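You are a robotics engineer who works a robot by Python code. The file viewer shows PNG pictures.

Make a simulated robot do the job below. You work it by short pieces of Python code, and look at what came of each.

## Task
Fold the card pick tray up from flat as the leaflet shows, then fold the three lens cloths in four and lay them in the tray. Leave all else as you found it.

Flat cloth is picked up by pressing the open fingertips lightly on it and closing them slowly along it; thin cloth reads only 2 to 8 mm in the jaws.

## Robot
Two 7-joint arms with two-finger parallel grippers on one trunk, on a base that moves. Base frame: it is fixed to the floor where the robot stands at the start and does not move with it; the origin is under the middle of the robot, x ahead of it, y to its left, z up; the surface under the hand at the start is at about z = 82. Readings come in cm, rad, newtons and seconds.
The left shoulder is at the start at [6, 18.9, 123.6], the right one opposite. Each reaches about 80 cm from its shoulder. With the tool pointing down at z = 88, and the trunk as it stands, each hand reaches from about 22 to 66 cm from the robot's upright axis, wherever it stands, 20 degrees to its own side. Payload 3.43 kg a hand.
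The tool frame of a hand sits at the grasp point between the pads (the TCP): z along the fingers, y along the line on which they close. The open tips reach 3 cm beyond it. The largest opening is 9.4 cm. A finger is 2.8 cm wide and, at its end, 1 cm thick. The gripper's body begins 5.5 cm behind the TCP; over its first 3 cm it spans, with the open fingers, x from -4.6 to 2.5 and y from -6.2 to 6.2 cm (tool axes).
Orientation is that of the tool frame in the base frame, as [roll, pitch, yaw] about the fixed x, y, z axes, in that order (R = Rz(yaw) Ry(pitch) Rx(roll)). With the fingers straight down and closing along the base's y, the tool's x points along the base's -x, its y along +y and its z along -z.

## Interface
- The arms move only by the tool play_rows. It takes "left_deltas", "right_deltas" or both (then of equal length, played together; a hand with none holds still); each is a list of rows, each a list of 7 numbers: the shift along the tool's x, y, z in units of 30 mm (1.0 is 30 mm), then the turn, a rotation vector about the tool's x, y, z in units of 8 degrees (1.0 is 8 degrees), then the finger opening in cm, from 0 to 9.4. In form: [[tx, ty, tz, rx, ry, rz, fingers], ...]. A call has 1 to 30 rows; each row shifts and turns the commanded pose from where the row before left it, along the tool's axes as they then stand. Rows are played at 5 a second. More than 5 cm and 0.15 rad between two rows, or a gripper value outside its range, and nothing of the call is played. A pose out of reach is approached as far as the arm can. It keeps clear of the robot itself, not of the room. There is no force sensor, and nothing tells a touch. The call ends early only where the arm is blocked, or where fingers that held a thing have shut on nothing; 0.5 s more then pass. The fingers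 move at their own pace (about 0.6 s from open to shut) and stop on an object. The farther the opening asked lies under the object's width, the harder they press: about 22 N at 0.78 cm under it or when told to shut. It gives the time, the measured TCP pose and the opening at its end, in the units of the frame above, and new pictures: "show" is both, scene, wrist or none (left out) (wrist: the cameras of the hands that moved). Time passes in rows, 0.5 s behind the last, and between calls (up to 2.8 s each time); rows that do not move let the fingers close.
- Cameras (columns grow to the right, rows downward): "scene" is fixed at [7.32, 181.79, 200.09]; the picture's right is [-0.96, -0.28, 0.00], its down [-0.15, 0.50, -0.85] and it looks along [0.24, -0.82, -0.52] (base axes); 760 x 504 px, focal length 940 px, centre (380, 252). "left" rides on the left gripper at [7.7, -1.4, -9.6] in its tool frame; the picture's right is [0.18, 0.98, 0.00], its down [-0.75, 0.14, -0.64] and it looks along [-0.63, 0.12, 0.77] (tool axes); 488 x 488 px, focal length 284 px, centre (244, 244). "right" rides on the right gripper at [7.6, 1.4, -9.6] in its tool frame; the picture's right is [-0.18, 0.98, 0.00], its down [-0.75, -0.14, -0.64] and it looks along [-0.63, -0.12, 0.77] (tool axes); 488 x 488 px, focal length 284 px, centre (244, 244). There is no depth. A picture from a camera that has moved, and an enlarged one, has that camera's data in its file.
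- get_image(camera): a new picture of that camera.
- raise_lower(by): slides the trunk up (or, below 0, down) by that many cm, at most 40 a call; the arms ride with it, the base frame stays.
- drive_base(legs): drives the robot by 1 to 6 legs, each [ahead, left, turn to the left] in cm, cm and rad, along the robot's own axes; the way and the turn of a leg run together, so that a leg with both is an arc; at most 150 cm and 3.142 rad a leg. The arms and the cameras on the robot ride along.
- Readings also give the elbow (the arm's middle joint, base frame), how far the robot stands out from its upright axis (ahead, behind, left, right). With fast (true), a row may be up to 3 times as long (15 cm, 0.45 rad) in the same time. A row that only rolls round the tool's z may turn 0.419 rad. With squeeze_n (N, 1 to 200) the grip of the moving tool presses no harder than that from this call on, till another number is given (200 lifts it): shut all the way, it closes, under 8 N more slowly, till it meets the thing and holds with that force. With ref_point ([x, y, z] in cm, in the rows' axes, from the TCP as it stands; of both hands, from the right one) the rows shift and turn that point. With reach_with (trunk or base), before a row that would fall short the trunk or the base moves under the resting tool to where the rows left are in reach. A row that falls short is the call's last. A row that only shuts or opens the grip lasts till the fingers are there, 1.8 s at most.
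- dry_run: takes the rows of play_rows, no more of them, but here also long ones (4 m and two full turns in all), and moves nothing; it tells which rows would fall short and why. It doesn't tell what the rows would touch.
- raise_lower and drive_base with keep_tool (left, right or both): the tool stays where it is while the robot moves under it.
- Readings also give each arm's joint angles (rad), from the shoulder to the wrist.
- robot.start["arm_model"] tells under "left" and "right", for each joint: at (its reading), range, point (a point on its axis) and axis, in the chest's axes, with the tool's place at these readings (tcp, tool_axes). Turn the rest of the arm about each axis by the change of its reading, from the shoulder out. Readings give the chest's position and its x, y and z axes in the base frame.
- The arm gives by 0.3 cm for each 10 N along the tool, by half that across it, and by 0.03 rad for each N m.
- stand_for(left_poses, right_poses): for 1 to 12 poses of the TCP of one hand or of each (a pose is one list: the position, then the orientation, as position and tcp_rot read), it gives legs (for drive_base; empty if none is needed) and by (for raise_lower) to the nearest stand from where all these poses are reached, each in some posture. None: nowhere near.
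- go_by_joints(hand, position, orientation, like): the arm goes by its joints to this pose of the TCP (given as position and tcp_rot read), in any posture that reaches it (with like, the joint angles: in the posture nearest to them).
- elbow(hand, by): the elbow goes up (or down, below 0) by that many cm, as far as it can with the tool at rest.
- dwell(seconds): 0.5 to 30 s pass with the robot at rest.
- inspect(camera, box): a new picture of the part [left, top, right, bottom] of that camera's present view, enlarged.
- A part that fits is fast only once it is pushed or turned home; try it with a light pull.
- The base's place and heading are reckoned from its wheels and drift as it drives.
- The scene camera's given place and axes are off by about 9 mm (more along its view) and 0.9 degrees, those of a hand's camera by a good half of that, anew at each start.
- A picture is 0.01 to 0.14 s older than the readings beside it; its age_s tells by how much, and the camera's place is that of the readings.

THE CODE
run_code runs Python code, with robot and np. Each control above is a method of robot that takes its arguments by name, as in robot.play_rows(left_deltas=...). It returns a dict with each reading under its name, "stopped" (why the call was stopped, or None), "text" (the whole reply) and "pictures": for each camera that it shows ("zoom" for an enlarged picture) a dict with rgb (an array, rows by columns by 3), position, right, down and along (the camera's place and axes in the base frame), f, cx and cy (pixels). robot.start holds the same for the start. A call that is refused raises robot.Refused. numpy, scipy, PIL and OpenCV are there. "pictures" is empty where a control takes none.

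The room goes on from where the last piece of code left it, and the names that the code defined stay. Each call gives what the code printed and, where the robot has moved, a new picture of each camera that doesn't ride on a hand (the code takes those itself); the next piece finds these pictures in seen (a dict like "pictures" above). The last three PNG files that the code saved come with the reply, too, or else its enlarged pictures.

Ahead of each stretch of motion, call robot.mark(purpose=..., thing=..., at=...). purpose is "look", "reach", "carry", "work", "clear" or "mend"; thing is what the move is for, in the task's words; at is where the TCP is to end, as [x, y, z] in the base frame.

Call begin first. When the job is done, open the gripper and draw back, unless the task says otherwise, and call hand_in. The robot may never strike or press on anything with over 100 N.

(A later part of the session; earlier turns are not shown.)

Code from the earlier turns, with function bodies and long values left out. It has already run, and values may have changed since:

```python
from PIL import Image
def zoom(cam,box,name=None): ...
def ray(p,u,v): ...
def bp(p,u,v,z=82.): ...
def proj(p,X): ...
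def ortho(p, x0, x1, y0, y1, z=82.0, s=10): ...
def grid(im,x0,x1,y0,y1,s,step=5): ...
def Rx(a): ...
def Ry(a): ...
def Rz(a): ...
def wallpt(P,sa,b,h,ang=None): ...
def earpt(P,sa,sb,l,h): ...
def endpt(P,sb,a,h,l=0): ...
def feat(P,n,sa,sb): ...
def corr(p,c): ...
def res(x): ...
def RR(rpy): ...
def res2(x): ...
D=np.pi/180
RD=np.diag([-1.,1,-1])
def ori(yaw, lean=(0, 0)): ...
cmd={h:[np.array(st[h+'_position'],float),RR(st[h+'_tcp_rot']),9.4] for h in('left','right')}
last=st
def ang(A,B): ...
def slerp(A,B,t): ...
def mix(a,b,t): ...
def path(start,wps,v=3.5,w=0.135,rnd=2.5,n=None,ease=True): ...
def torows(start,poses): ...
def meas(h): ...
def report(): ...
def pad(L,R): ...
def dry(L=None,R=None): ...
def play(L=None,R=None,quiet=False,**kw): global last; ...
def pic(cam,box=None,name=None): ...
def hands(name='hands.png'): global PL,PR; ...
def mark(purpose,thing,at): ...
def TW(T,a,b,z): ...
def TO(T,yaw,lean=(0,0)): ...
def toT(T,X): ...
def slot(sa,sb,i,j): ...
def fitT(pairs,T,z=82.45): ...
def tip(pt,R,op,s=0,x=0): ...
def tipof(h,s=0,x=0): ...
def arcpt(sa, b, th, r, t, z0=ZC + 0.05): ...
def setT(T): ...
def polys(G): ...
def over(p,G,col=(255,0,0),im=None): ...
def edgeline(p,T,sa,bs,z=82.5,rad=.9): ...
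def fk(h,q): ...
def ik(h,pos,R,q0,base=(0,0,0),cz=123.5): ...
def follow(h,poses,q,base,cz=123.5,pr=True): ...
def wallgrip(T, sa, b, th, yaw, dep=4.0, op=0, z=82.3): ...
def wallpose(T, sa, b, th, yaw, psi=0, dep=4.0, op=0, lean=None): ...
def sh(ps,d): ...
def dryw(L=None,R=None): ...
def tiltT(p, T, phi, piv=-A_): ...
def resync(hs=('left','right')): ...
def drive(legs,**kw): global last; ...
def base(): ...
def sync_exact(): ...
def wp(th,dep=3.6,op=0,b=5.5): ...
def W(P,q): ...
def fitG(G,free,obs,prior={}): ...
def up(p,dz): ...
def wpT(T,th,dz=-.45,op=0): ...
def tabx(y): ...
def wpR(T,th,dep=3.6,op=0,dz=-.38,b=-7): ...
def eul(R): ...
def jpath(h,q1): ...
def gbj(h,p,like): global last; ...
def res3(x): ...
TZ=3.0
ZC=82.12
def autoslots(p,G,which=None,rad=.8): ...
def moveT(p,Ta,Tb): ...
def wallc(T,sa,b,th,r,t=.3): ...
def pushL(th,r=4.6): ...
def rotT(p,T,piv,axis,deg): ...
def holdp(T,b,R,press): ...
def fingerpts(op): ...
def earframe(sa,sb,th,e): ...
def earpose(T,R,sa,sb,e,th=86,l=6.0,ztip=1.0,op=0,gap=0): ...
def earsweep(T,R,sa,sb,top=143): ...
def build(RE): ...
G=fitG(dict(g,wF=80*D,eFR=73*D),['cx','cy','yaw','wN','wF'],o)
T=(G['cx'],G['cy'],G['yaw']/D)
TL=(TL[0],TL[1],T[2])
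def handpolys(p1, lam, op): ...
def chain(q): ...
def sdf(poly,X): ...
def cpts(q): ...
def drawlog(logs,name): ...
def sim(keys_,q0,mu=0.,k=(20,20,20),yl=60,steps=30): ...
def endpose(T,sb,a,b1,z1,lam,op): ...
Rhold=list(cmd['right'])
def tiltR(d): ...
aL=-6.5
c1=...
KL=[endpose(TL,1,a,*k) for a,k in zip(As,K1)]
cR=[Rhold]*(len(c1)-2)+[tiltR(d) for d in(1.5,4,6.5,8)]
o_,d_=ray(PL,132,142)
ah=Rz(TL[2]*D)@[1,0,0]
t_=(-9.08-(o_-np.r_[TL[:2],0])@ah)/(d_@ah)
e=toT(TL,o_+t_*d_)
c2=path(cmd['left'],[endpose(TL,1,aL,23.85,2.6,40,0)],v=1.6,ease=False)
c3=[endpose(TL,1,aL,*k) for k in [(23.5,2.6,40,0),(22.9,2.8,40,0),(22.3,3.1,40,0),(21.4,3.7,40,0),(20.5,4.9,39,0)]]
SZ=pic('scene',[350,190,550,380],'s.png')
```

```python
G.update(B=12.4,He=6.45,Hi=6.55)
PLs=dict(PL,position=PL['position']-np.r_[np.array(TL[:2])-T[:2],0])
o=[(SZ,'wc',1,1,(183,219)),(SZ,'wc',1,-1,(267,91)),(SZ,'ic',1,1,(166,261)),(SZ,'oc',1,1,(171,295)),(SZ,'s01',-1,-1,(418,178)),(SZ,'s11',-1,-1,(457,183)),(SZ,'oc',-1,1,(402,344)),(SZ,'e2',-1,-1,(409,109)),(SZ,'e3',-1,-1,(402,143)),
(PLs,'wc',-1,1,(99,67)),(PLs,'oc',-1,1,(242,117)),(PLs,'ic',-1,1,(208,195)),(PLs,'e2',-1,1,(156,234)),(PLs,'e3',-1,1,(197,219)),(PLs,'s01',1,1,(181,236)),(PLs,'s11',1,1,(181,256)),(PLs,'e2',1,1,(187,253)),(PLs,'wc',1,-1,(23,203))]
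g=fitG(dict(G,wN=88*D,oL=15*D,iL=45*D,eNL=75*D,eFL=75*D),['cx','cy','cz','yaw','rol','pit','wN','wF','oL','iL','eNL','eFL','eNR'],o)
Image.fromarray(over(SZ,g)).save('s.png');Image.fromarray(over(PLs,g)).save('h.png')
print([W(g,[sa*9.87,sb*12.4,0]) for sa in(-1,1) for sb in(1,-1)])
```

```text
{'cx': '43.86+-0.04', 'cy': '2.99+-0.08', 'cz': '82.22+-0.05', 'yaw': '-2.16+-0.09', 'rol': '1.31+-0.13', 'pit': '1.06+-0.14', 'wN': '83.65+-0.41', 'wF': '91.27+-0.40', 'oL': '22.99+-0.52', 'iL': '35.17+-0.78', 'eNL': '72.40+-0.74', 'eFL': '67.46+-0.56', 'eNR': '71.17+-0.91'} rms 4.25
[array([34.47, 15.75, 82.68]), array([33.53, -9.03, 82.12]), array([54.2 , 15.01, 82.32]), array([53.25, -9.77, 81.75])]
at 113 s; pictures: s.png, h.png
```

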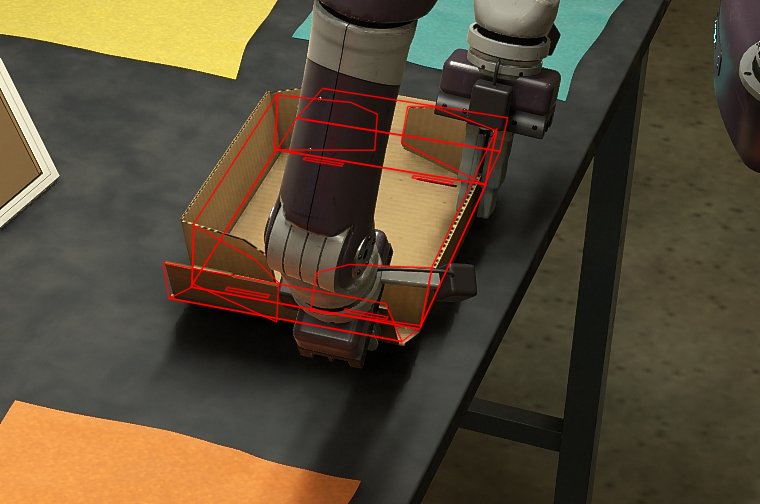

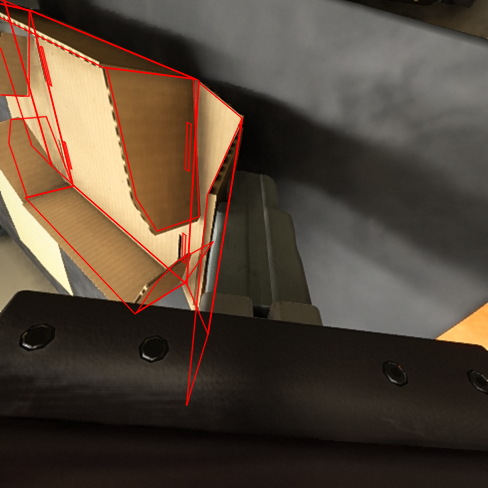

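```python
g=fitG(dict(G,wN=88*D,oL=15*D,iL=45*D,eNL=75*D,eFL=75*D),['cx','cy','cz','yaw','rol','pit','wN','wF','oL','iL','eNL','eFL','eNR'],o[:-1],{'wF':(79*D,.01)})
Image.fromarray(over(SZ,g)).save('s.png');Image.fromarray(over(PLs,g)).save('h.png')
print([W(g,[sa*9.87,sb*12.4,0]) for sa in(-1,1) for sb in(1,-1)])
Z=pic('scene',[362,255,442,330],'z.png')
```

```text
{'cx': '43.80+-0.04', 'cy': '2.74+-0.08', 'cz': '82.01+-0.06', 'yaw': '-2.58+-0.10', 'rol': '1.15+-0.14', 'pit': '1.37+-0.15', 'wN': '82.88+-0.43', 'wF': '87.48+-0.33', 'oL': '23.20+-0.53', 'iL': '35.05+-0.79', 'eNL': '71.55+-0.77', 'eFL': '67.04+-0.58', 'eNR': '73.44+-0.95'} rms 5.16
[array([34.5 , 15.57, 82.5 ]), array([33.38, -9.2 , 82.  ]), array([54.22, 14.68, 82.03]), array([ 53.09, -10.09,  81.53])]
at 113 s; pictures: s.png, h.png, z.png
```

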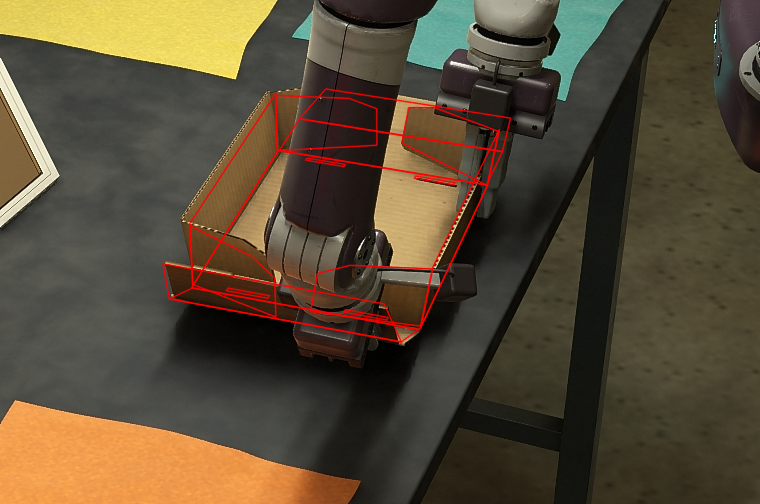

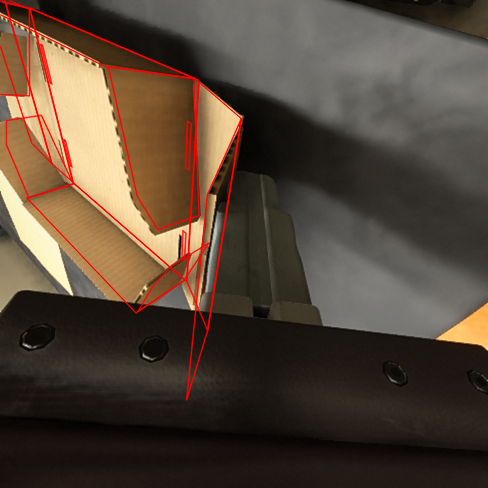

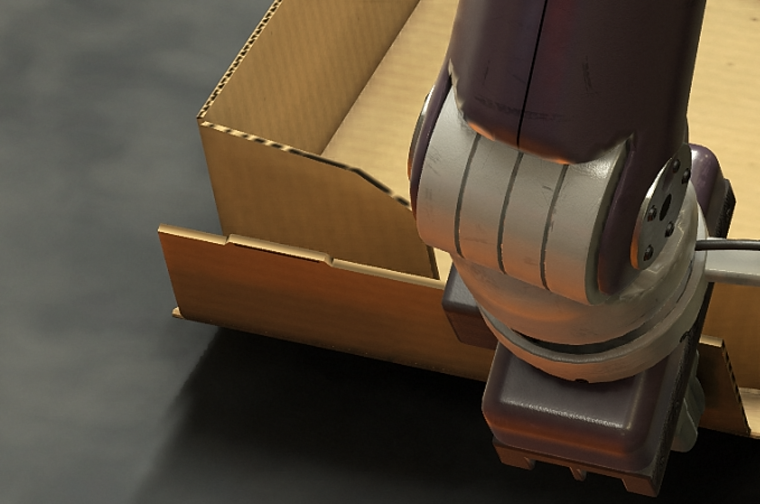

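```python
def kpath(T,sb,keys_,v=1.5):
    return path(cmd['left' if sb>0 else 'right'],[endpose(T,sb,*k) for k in keys_],v=v,rnd=1,ease=False)
pL=kpath(TL,1,[(-6,19.6,6.3,38,0),(-5,17.4,8.2,34,1.5),(-3.5,14.8,9.4,30,4),(-2,12.6,9.7,30,6)])
Rhold=up(Rhold,-.25)
play(pL,[Rhold]); hands(); SZ=pic('scene',[350,190,550,360],'s.png')
```

```text
left at [42.1  20.26 93.  ] meas-cmd [-0.04 -0.02  0.08] rot err deg [ 0.11 -0.01 -0.27] open 5.98 q [ 0.3   1.15 -0.2   1.99 -2.21 -0.62  1.9 ]
right at [33.09 -1.34 87.1 ] meas-cmd [0.26 0.04 0.35] rot err deg [-0.33 -0.54 -0.51] open 0.7 q [-0.47  0.64  0.87  1.64 -0.83 -0.21 -0.21]
t 114.3 chest [0.05, 0.36, 123.81]
at 114 s; pictures: scene, hands.png, s.png
```

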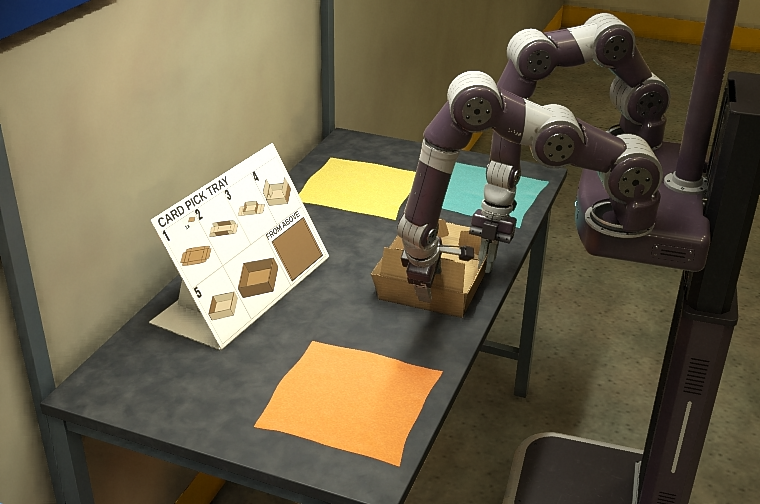

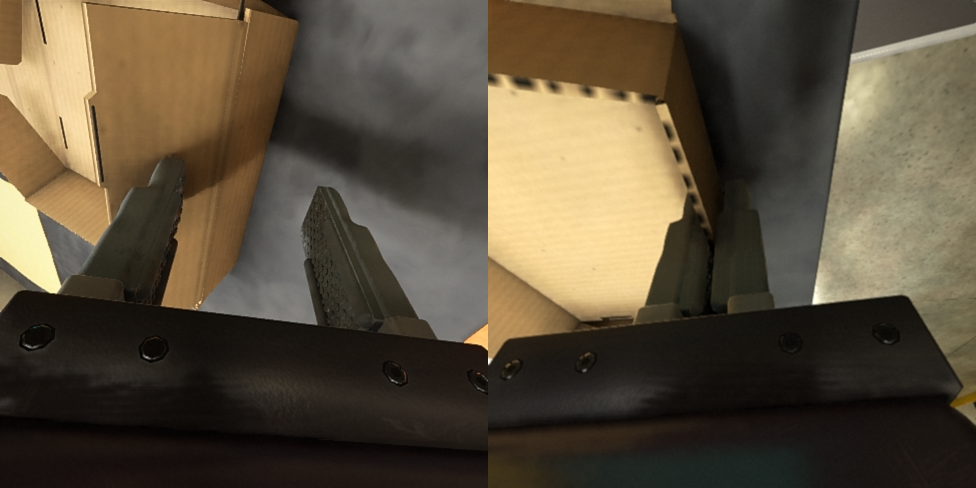

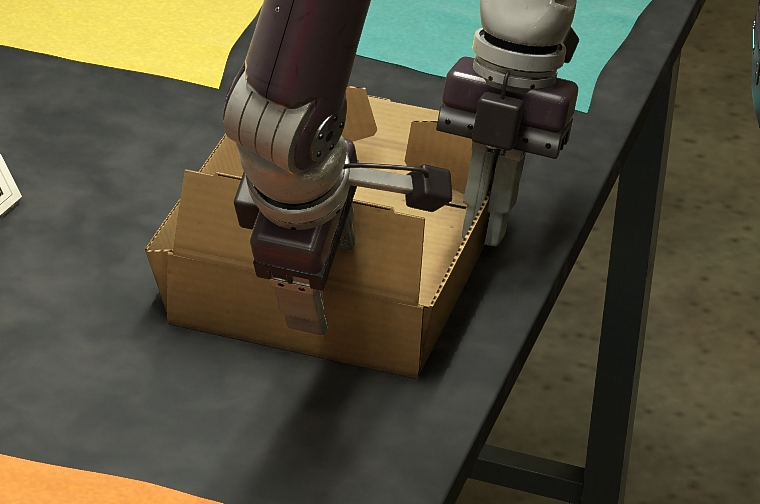

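```python
_feat=feat
def feat(P,n,sa,sb):
    if n=='bc': return np.array([sa*9.77,sb*(P['B']+.1),-.25])
    return _feat(P,n,sa,sb)
PLs=dict(PL,position=PL['position']-np.r_[np.array(TL[:2])-T[:2],0])
o=[(SZ,'wc',1,1,(149,249)),(SZ,'bc',1,1,(167,322)),(SZ,'bc',-1,1,(418,376)),(SZ,'oc',1,1,(167,254)),(SZ,'oc',-1,1,(425,308)),(SZ,'ic',1,1,(185,170)),(SZ,'ic',-1,1,(423,215)),(SZ,'wc',-1,1,(429,305)),(SZ,'e2',-1,-1,(413,123)),(SZ,'e3',-1,-1,(405,160)),(SZ,'e2',1,-1,(366,89)),(SZ,'e3',1,-1,(378,130)),(SZ,'s11',-1,-1,(466,206)),
(PLs,'ic',-1,1,(85,3)),(PLs,'oc',-1,1,(247,10)),(PLs,'bc',-1,1,(297,20)),(PLs,'bc',1,1,(232,270)),(PLs,'s01',1,-1,(60,117)),(PLs,'s11',1,-1,(65,148)),(PLs,'s01',-1,-1,(45,44))]
g=fitG(dict(G,wN=88*D,oL=75*D,iL=45*D,eNL=85*D,eFL=85*D),['cx','cy','cz','yaw','rol','pit','wN','wF','oL','iL','eNR','eFR'],o)
Image.fromarray(over(SZ,g)).save('s.png');Image.fromarray(over(PLs,g)).save('h.png')
print([W(g,[sa*9.87,sb*12.4,0]) for sa in(-1,1) for sb in(1,-1)])
Z=pic('scene',[362,240,442,315],'z.png')
```

```text
{'cx': '43.85+-0.02', 'cy': '2.59+-0.06', 'cz': '81.99+-0.05', 'yaw': '-3.75+-0.08', 'rol': '-0.21+-0.13', 'pit': '-0.11+-0.11', 'wN': '86.47+-0.57', 'wF': '74.56+-0.71', 'oL': '85.61+-0.54', 'iL': '18.35+-1.12', 'eNR': '73.24+-0.89', 'eFR': '65.66+-1.80'} rms 2.27
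[array([34.81, 15.61, 81.93]), array([33.19, -9.14, 82.02]), array([54.51, 14.32, 81.97]), array([ 52.89, -10.43,  82.06])]
at 114 s; pictures: s.png, h.png, z.png
```

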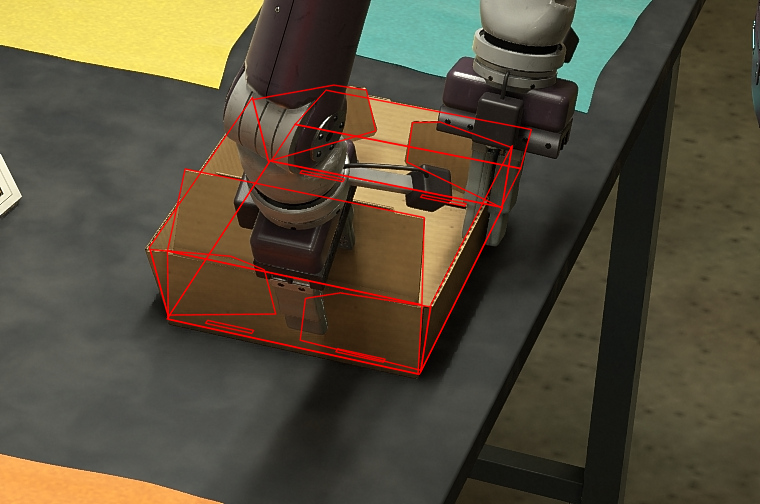

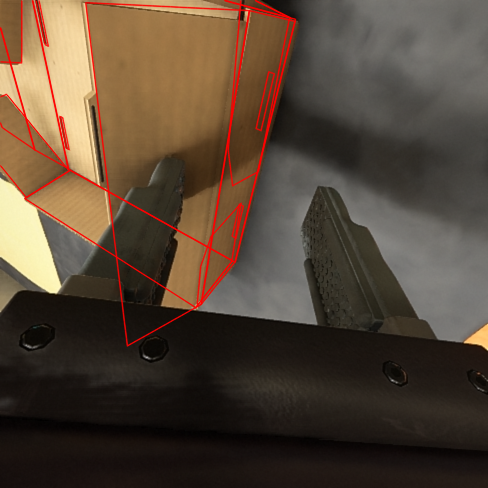

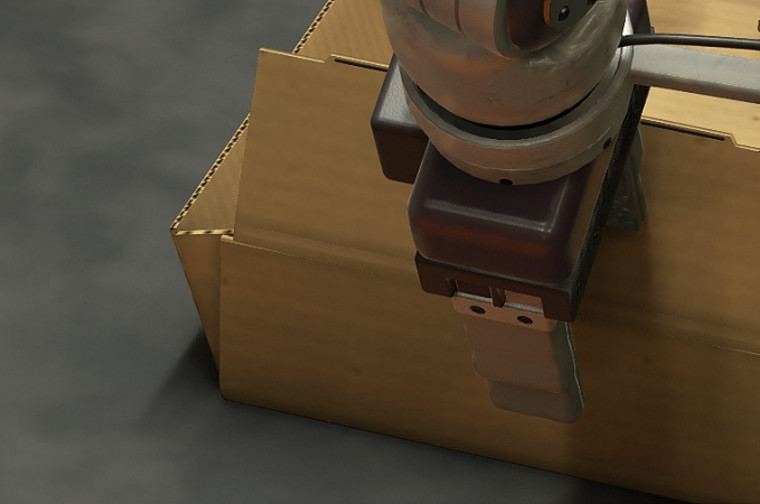

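```python
T=(43.85,2.6,-3.75); TL=(43.85,2.95,-3.75); G=dict(g)
pL=kpath(TL,1,[(-1,10.6,9.3,30,6.5),(0,9.2,8.0,30,6),(0,8.8,6.6,28,5.2)],v=1.3)
play(pL); hands(); SZ=pic('scene',[350,190,550,360],'s.png'); Z=pic('scene',[362,240,442,315],'z.png')
```

```text
left at [44.56 15.48 90.4 ] meas-cmd [-0.11  0.05  0.25] rot err deg [-0.38  0.26 -0.24] open 5.22 q [ 0.16  1.23 -0.2   1.89 -2.14 -0.58  1.97]
right at [32.99 -1.42 87.09] meas-cmd [ 0.16 -0.04  0.34] rot err deg [ 0.06 -0.56 -1.2 ] open 0.77 q [-0.47  0.63  0.87  1.64 -0.83 -0.22 -0.21]
t 115.8 chest [-0.01, 0.35, 123.8]
at 116 s; pictures: scene, hands.png, s.png, z.png
```

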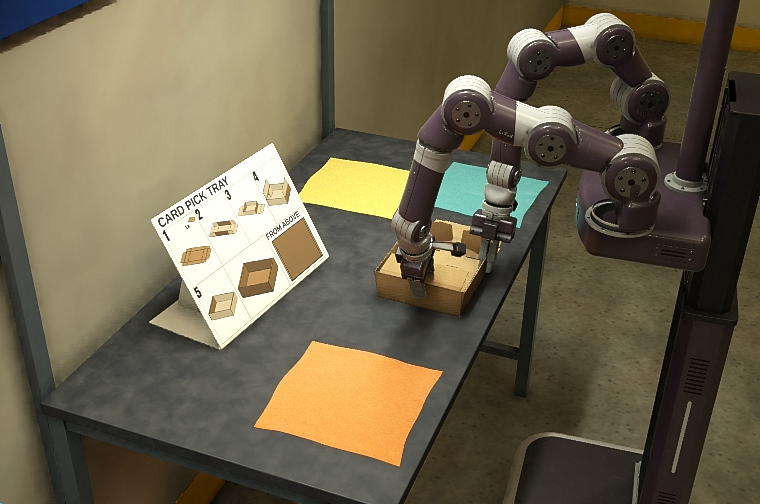

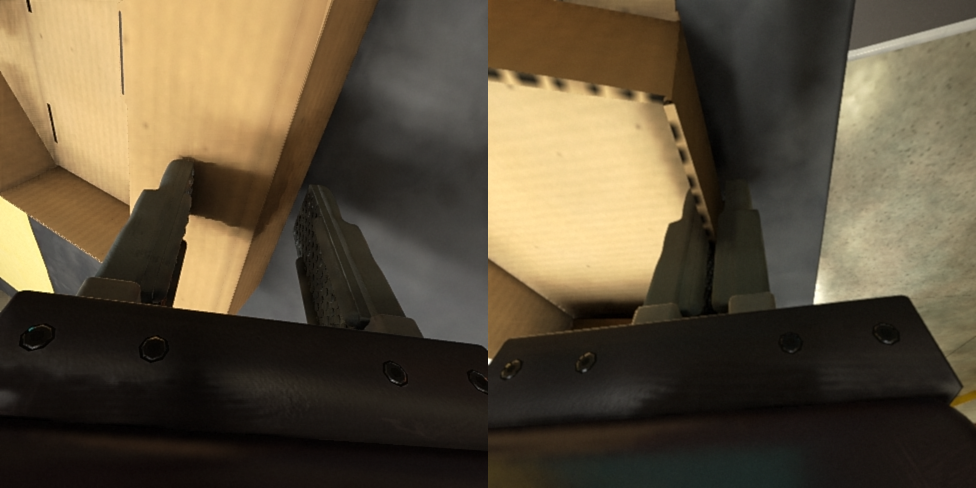

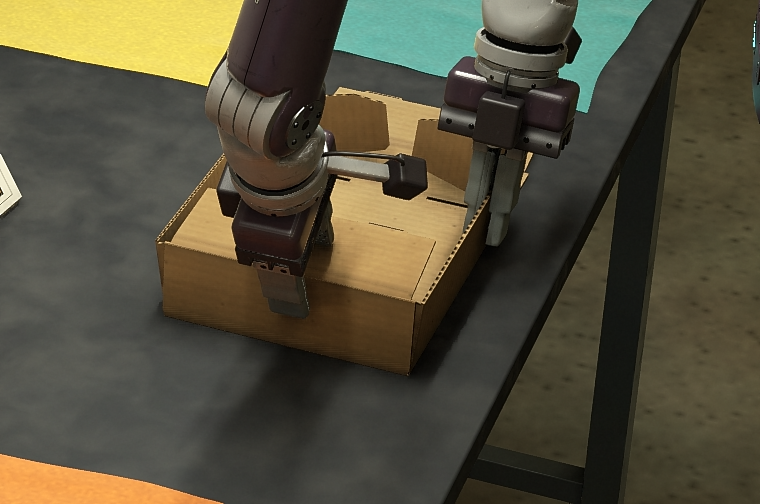

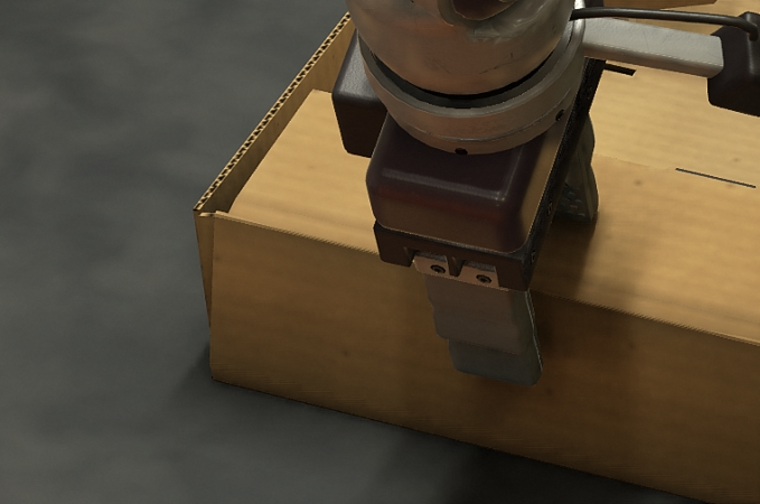

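```python
o=[(Z,'wc',1,1,(199,208)),(Z,'bc',1,1,(210,378)),(Z,'oc',1,1,(214,215)),(SZ,'bc',-1,1,(408,375)),(SZ,'oc',-1,1,(415,305)),(Z,'ic',1,1,(314,90)),(SZ,'ic',-1,1,(435,241)),(SZ,'wc',-1,1,(422,302)),(SZ,'s01',-1,-1,(427,196)),(SZ,'ic',1,-1,(340,87))]
g=fitG(dict(G,oL=88*D,iL=90*D,cz=ZC,rol=0,pit=0),['cx','cy','yaw','wN','wF','oL','iL'],o)
PLs=dict(PL,position=PL['position']-[0,.35,0])
Image.fromarray(over(SZ,g)).save('s.png');Image.fromarray(over(PLs,g)).save('h.png')
```

```text
{'cx': '43.72+-0.02', 'cy': '2.52+-0.04', 'yaw': '-6.37+-0.10', 'wN': '87.49+-0.73', 'wF': '83.39+-0.40', 'oL': '87.56+-0.47', 'iL': '81.22+-0.48'} rms 2.06
at 116 s; pictures: s.png, h.png
```

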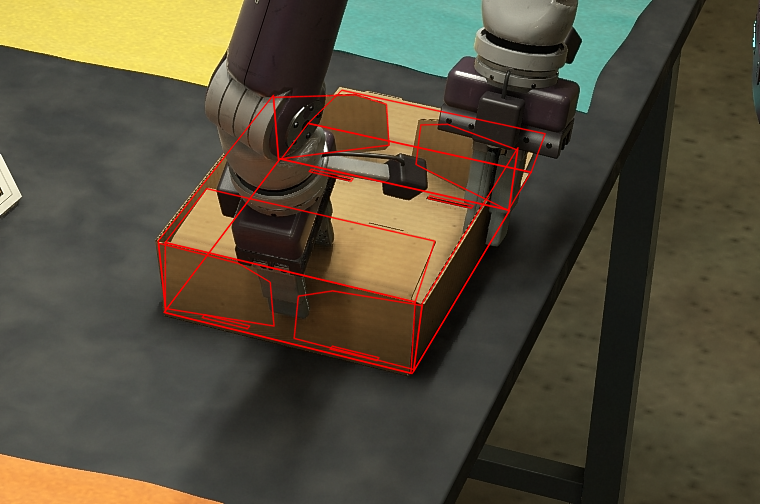

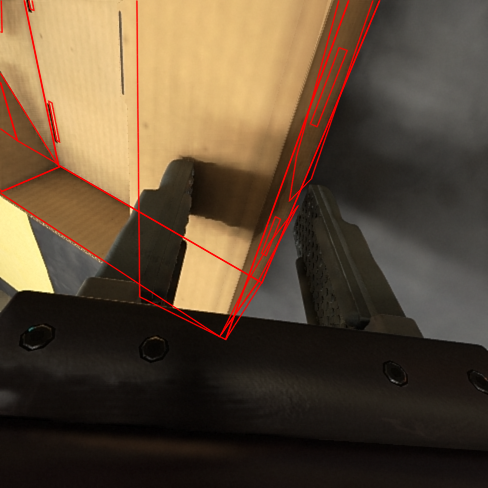

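```python
TL=(43.75,2.85,-5.)
pL=kpath(TL,1,[(0,9.2,4.8,20,4.3),(0,10.1,3.1,11,3.0),(0,10.9,1.9,4,2.0)],v=1.1)
r=dry(pL)
play(pL); hands(); SZ=pic('scene',[350,190,550,360],'s.png'); Z=pic('scene',[362,240,482,330],'z.png')
```

```text
4 rows: every row is in reach
left at [44.65 14.72 87.39] meas-cmd [-0.16 -0.19  0.45] rot err deg [-0.14  0.19 -0.02] open 2.27 q [-0.07  1.24 -0.19  1.9  -2.77 -0.2   2.77]
right at [32.99 -1.4  87.1 ] meas-cmd [ 0.16 -0.02  0.35] rot err deg [ 0.3  -0.46 -0.83] open 0.69 q [-0.47  0.64  0.86  1.64 -0.84 -0.22 -0.2 ]
t 117.1 chest [-0.12, 0.24, 123.81]
at 117 s; pictures: scene, hands.png, s.png, z.png
```

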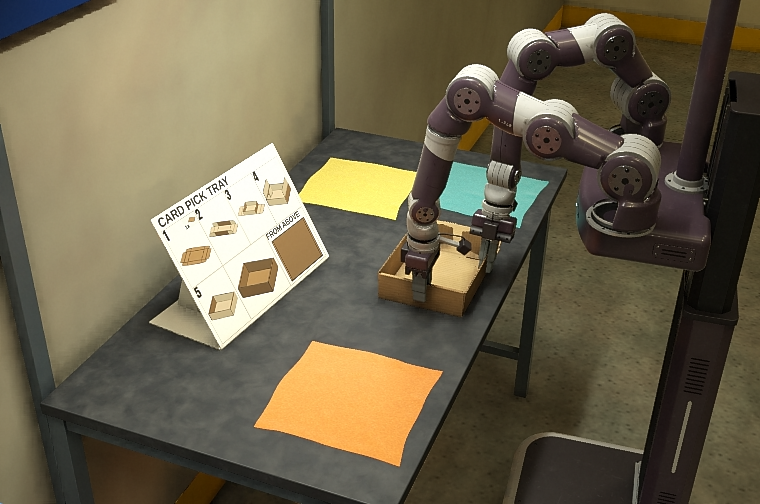

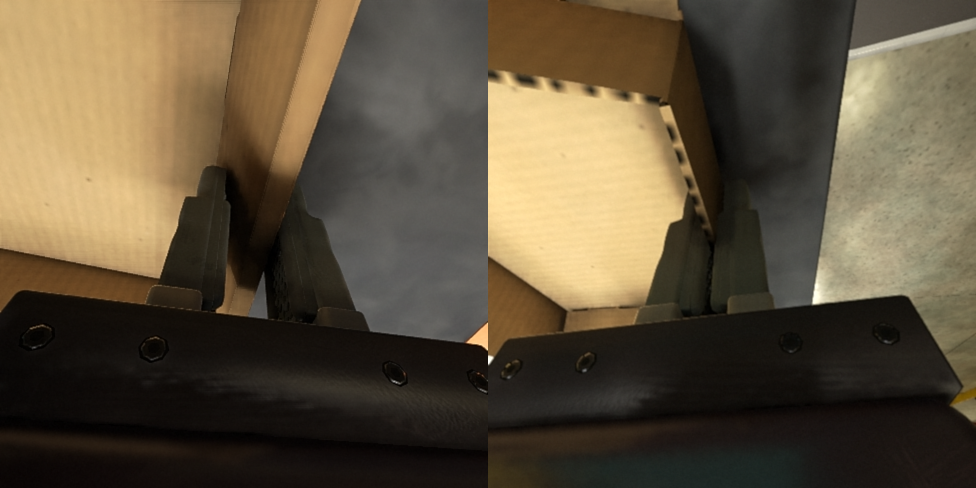

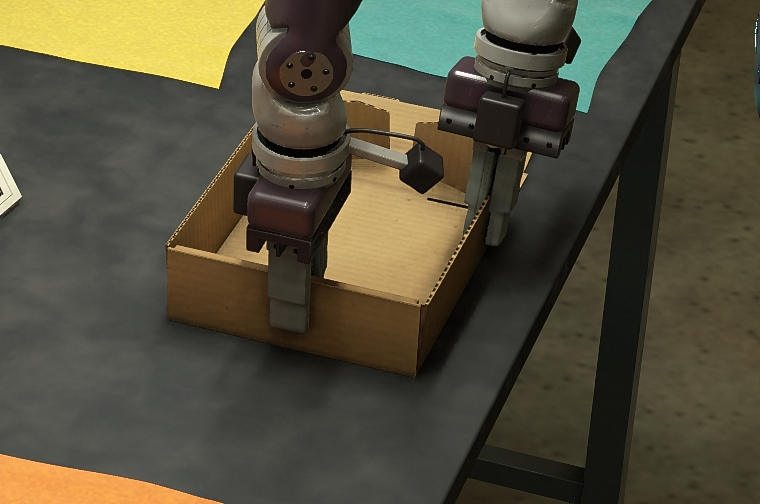

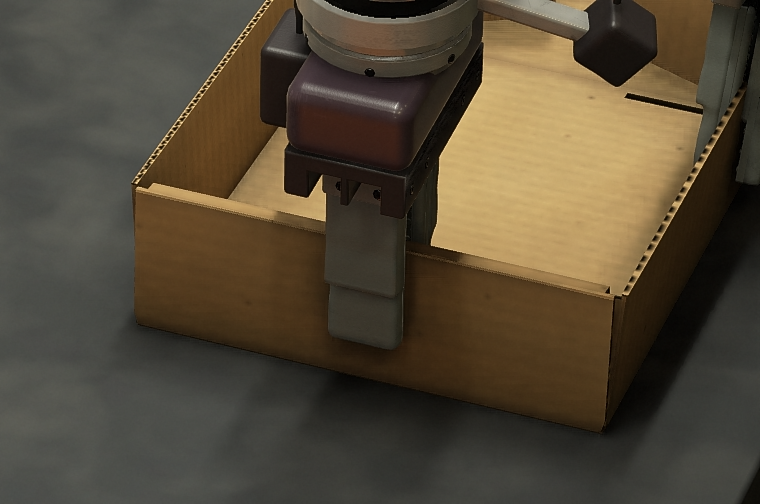

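```python
c=cmd['left']; Rc=TO((0,0,-4.5),0,(0,3.))
p0=c[0]+[0,-.08,.15]
play([[p0,Rc,0.]]*3); hands('h1.png'); Zl=pic('left',[170,0,350,180],'h.png'); Zr=pic('right',[50,270,170,350],'z.png')
```

```text
left at [44.74 14.65 87.35] meas-cmd [-0.07 -0.18  0.26] rot err deg [-1.13  0.38 -0.52] open 2.16 q [-0.07  1.24 -0.19  1.9  -2.79 -0.21  2.78]
right at [32.99 -1.38 87.09] meas-cmd [0.16 0.   0.34] rot err deg [ 0.3  -0.46 -1.  ] open 0.7 q [-0.47  0.64  0.86  1.64 -0.84 -0.22 -0.2 ]
t 117.7 chest [-0.08, 0.32, 123.77]
at 118 s; pictures: scene, h1.png, h.png, z.png
```

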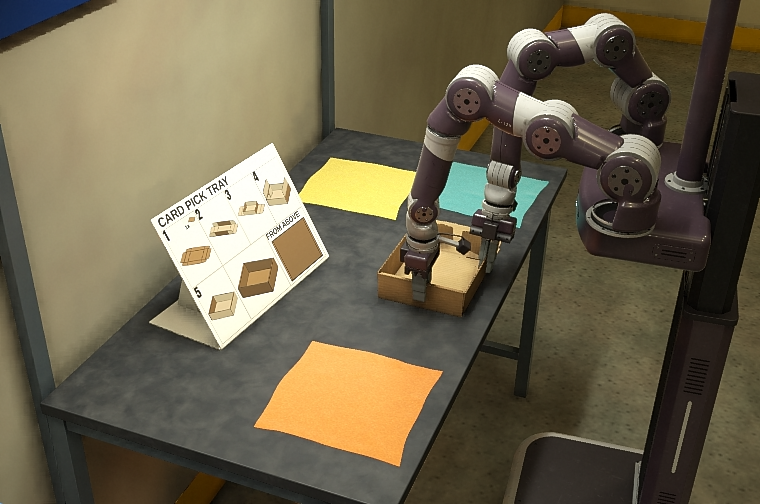

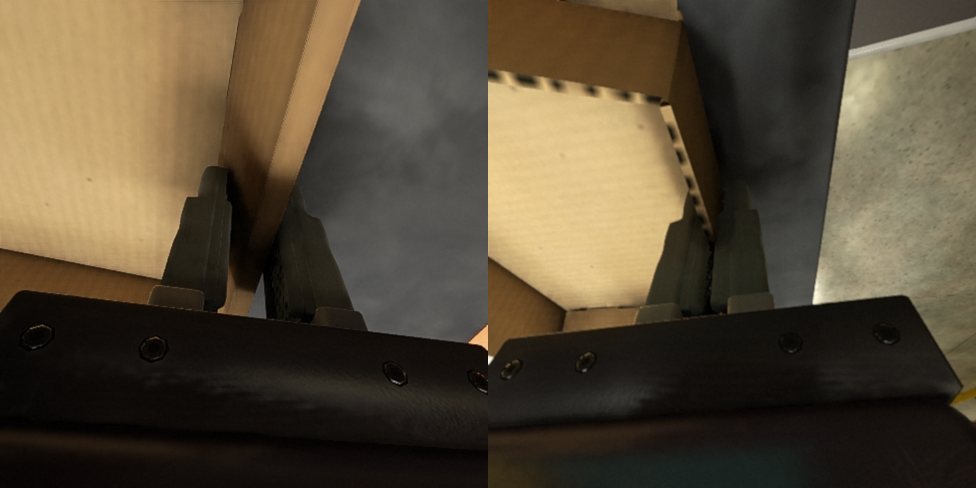

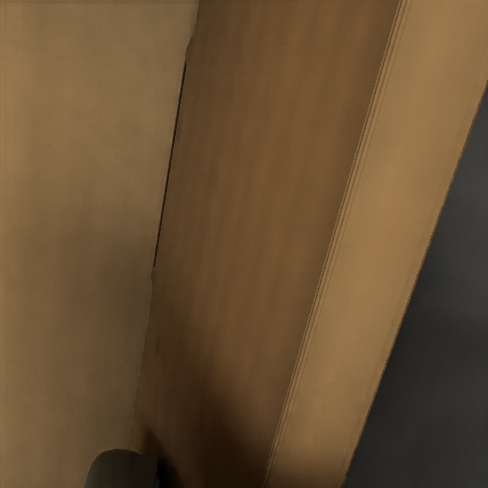

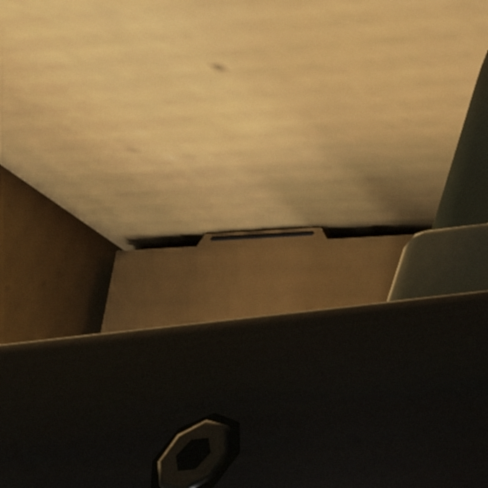

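```python
TL=(43.75,2.85,-5.)
for n,uv,z in(('strip in',(335,215),6.45),('strip in',(265,487),6.45),('strip out',(430,245),6.45),('strip out',(342,487),6.45),('foot',(135,420),.3),('foot',(198,5),.3),('tab',(185,50),0),('tab',(150,290),0)): print(n,toT(TL,bp(Zl,*uv,ZC+z)))
print('tips',toT(TL,tipof('left',-1)),toT(TL,tipof('left',1)))
for uv in((210,233),(318,226),(130,238),(430,222)): print(toT(TL,bp(Zr,*uv,ZC)))
SZ=pic('scene',[362,215,502,330])
Image.fromarray(over(SZ,dict(G,cx=43.7,cy=2.55,yaw=-5*D,cz=ZC,rol=0,pit=0,oL=90*D,iL=175*D,wF=90*D,wN=88*D))).save('s.png')
```

```text
strip in [-5.94 11.83 88.57]
strip in [-3.28 11.87 88.57]
strip out [-5.89 12.72 88.57]
strip out [-3.47 12.68 88.57]
foot [-1.11  9.85 82.42]
foot [-7.16  9.88 82.42]
tab [-6.64  9.76 82.12]
tab [-3.33  9.75 82.12]
tips [-0.06 10.55 84.44] [-0.06 12.7  84.28]
[ 6.38  9.37 82.12]
[ 3.51  9.42 82.12]
[ 8.55  9.32 82.12]
[ 0.67  9.65 82.12]
at 118 s; pictures: s.png
```

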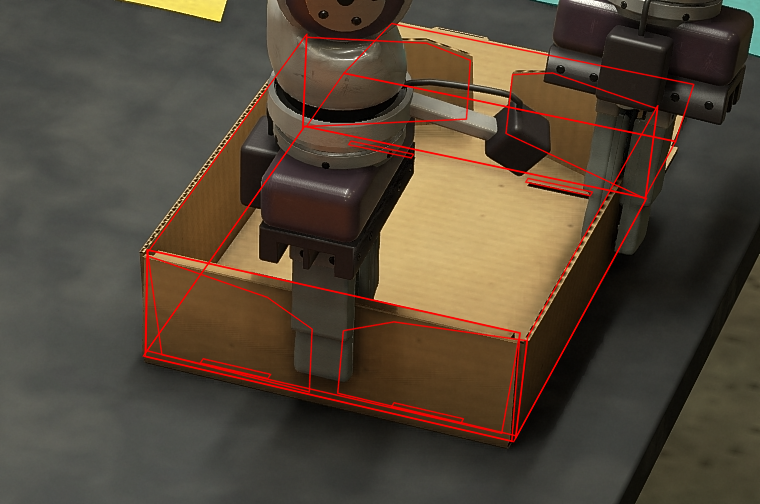

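```python
c=list(cmd['left'])
pL=[up(rotT(c,TL,(0,12.7,ZC+2.3),(1,0,0),-d),dz_) for d,dz_ in((2,.2),(4.5,.3),(7,.35),(7,.35))]
play(pL); hands('h1.png'); Zl=pic('left',[170,0,350,180],'h.png'); Zr=pic('right',[50,270,170,350],'z.png')
```

```text
left at [44.69 15.1  87.47] meas-cmd [-0.14 -0.06 -0.04] rot err deg [ 0.66 -0.34 -0.28] open 1.78 q [-0.02  1.23 -0.17  1.9  -2.42 -0.24  2.37]
right at [32.97 -1.43 87.09] meas-cmd [ 0.14 -0.05  0.34] rot err deg [ 0.3  -0.46 -0.89] open 0.69 q [-0.47  0.64  0.87  1.64 -0.83 -0.22 -0.21]
t 118.8 chest [0.04, 0.33, 123.8]
at 119 s; pictures: scene, h1.png, h.png, z.png
```

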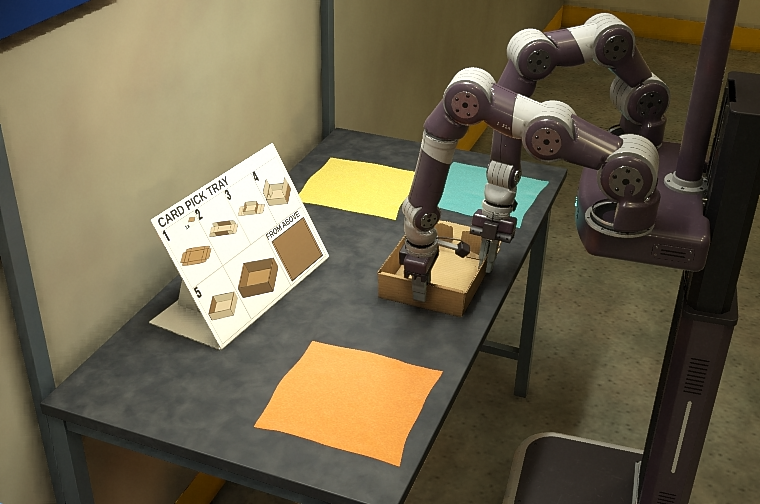

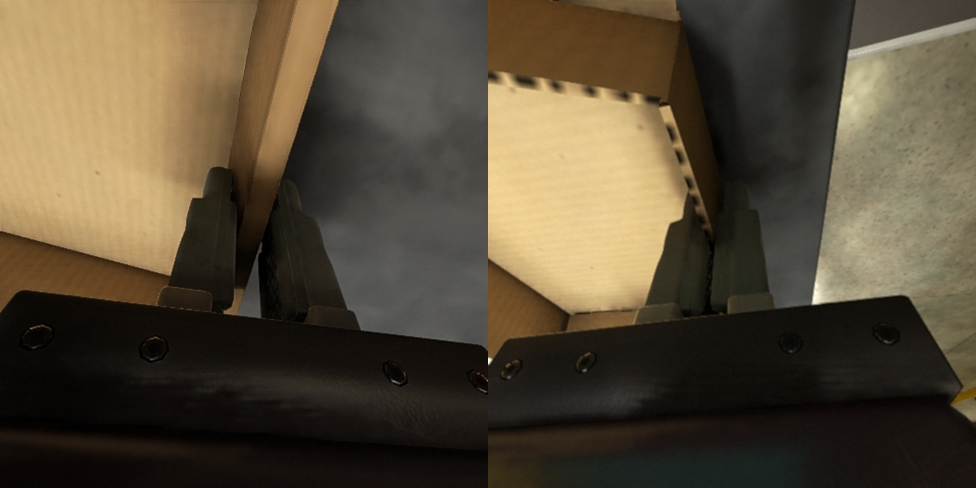

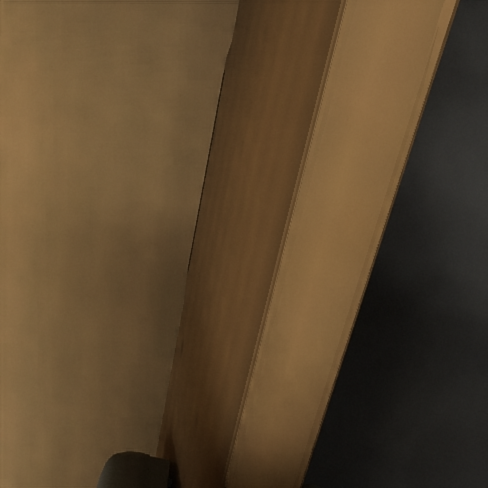

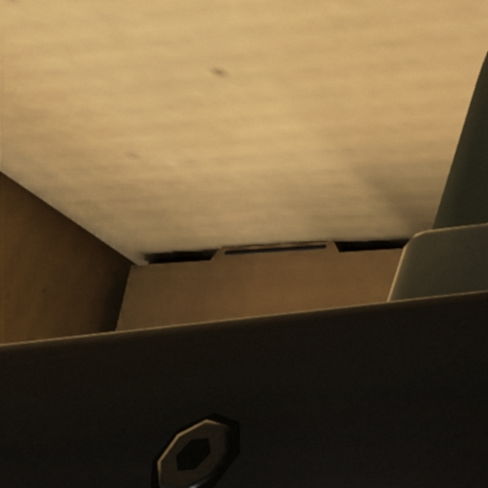

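```python
for n,uv,z in(('strip in',(295,200),6.5),('strip in',(228,487),6.5),('strip out',(398,200),6.4),('strip out',(302,487),6.4),('foot',(163,420),.3),('foot',(236,5),.3),('tab',(227,55),0),('tab',(186,290),0)): print(n,toT(TL,bp(Zl,*uv,ZC+z)))
print('tips',toT(TL,tipof('left',-1)),toT(TL,tipof('left',1)))
Zr2=pic('right',[75,300,145,325],'z.png'); SZ=pic('scene',[372,255,472,325],'s.png')
```

```text
strip in [-6.09 11.98 88.62]
strip in [-3.27 12.01 88.62]
strip out [-6.28 12.85 88.52]
strip out [-3.45 12.8  88.52]
foot [-1.18 10.34 82.42]
foot [-7.32 10.34 82.42]
tab [-6.75 10.3  82.12]
tab [-3.46 10.3  82.12]
tips [-0.11 10.92 84.65] [-0.12 12.68 84.37]
at 119 s; pictures: z.png, s.png
```

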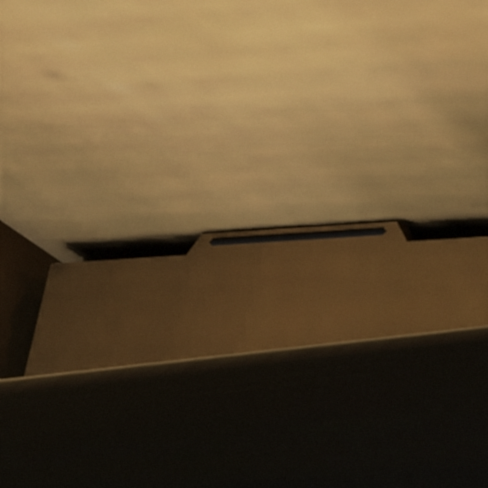

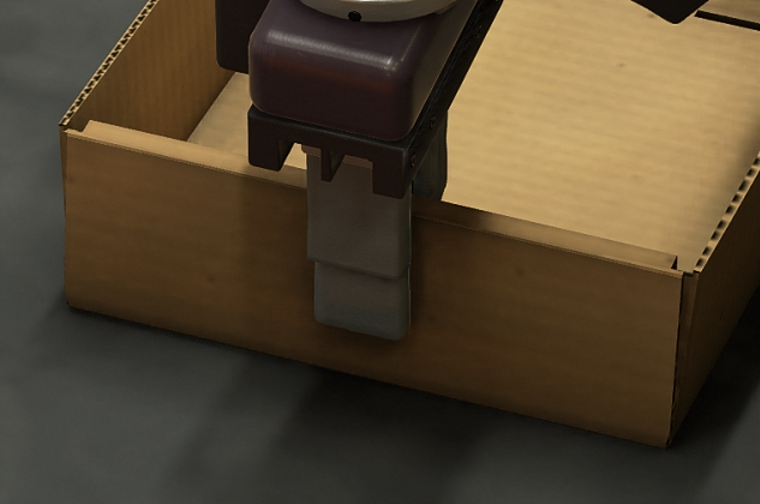

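```python
mark('work','left inner wall of the tray',endpose(TL,1,0,11.5,.8,4,1.2)[0])
def pinch(T,sb,a,b2,z2,lam,op,cmdop=None):
    # by the outer finger's pad tip
    l=lam*D; p=endpose(T,sb,a,b2-op*np.cos(l),z2+op*np.sin(l),lam,op); p[2]=op if cmdop is None else cmdop; return p
pL=[pinch(TL,1,0,12.85,2.0,8,2.4),pinch(TL,1,0,12.85,1.2,5,2.7),pinch(TL,1,0,12.8,.45,3.5,2.7),pinch(TL,1,0,12.7,.4,3.5,2.4,1.4),pinch(TL,1,0,12.65,.45,6,1.8,0),pinch(TL,1,0,12.65,.5,9,1.4,0),pinch(TL,1,0,12.65,.5,10,1.25,0)]
r=dry(pL); play(pL); hands('h1.png'); Zl=pic('left',[170,0,350,180],'h.png'); Zr=pic('right',[50,270,170,350],'z.png')
print('tips',toT(TL,tipof('left',-1)),toT(TL,tipof('left',1)))
```

```text
7 rows: every row is in reach
left at [44.72 15.15 85.88] meas-cmd [-0.12 -0.21  0.2 ] rot err deg [ 0.97 -0.08  0.27] open 1.94 q [-0.01  1.27 -0.15  1.85 -2.41 -0.24  2.37]
right at [32.98 -1.41 87.08] meas-cmd [ 0.15 -0.03  0.33] rot err deg [ 0.19 -0.45 -0.54] open 0.67 q [-0.47  0.64  0.86  1.64 -0.84 -0.22 -0.2 ]
t 121.0 chest [-0.04, 0.22, 123.79]
tips [-0.1  10.91 83.07] [-0.11 12.82 82.76]
at 121 s; pictures: scene, h1.png, h.png, z.png
```

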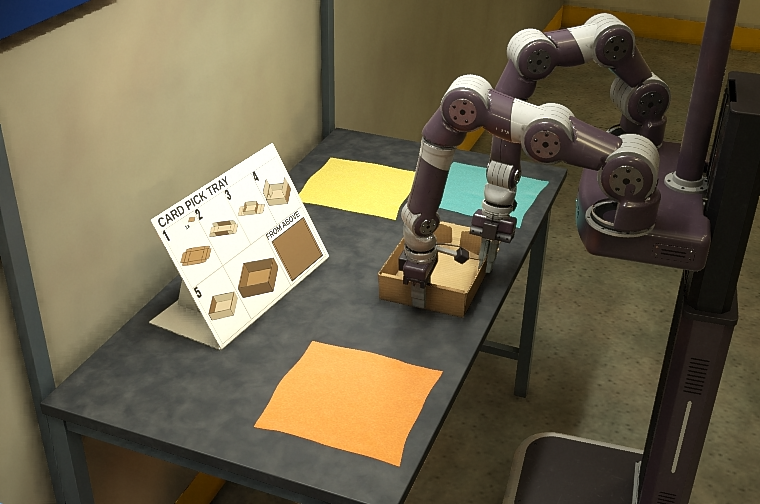

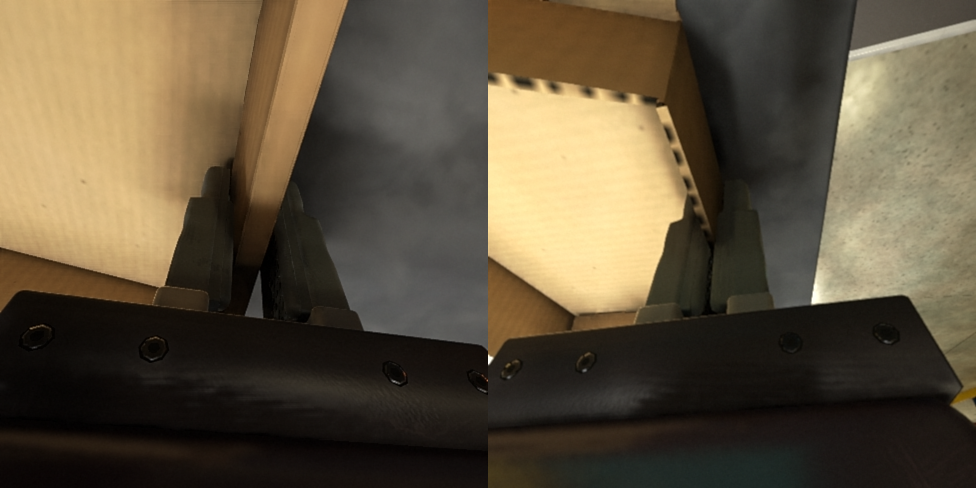

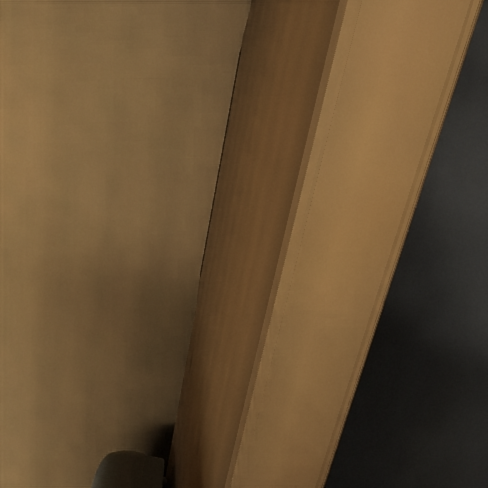

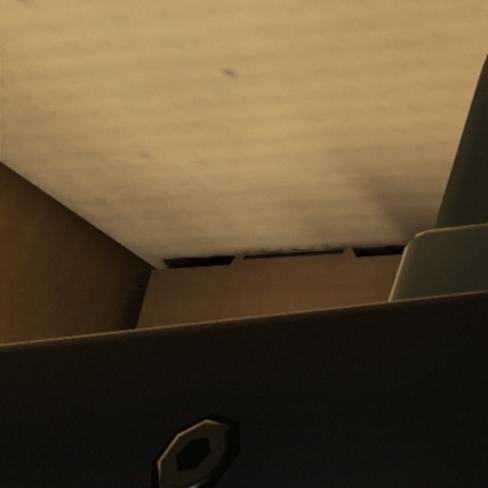

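```python
def pinch2(T,sb,a,b2,z2,lam,back,op,cmdop=None):
    R=Rz(T[2]*D)@Rx(-sb*lam*D)@Ry(-back*D)@RD
    return [TW(T,a,sb*b2,ZC+z2)-R@[0,sb*op/2,TZ],R,op if cmdop is None else cmdop]
pL=[pinch2(TL,1,0,12.9,.7,8,3,2.35),pinch2(TL,1,.3,13.0,.85,4,9,2.5),pinch2(TL,1,.5,13.2,1.0,-1,14,2.7),pinch2(TL,1,.6,13.42,1.1,-6,18,2.85),pinch2(TL,1,.6,13.42,1.15,-6,18,2.5,1.5),pinch2(TL,1,.6,13.42,1.25,-6,18,2.2,0),pinch2(TL,1,.6,13.42,1.3,-6,18,2.0,0),pinch2(TL,1,.6,13.42,1.3,-6,18,2.0,0)]
r=dry(pL)
if 'every row' in r['text']:
    play(pL); hands('h1.png'); SZ=pic('scene',[362,215,502,330],'s.png'); Zr=pic('right',[50,270,170,350],'z.png')
    print('tips',toT(TL,tipof('left',-1)),toT(TL,tipof('left',1)))
```

```text
8 rows: every row is in reach
left at [44.63 15.09 86.34] meas-cmd [0.15 0.13 0.19] rot err deg [-1.36 -0.16  0.12] open 1.47 q [-0.15  0.36  1.56  0.84 -1.03  0.12  1.08]
right at [32.76 -1.61 87.07] meas-cmd [-0.07 -0.23  0.32] rot err deg [ 0.08 -0.28 -0.51] open 0.67 q [-0.46  0.64  0.84  1.67 -0.82 -0.23 -0.23]
t 123.5 chest [-0.0, 0.35, 123.57]
tips [ 0.75 11.77 83.44] [ 0.75 13.24 83.56]
at 124 s; pictures: scene, h1.png, s.png, z.png
```

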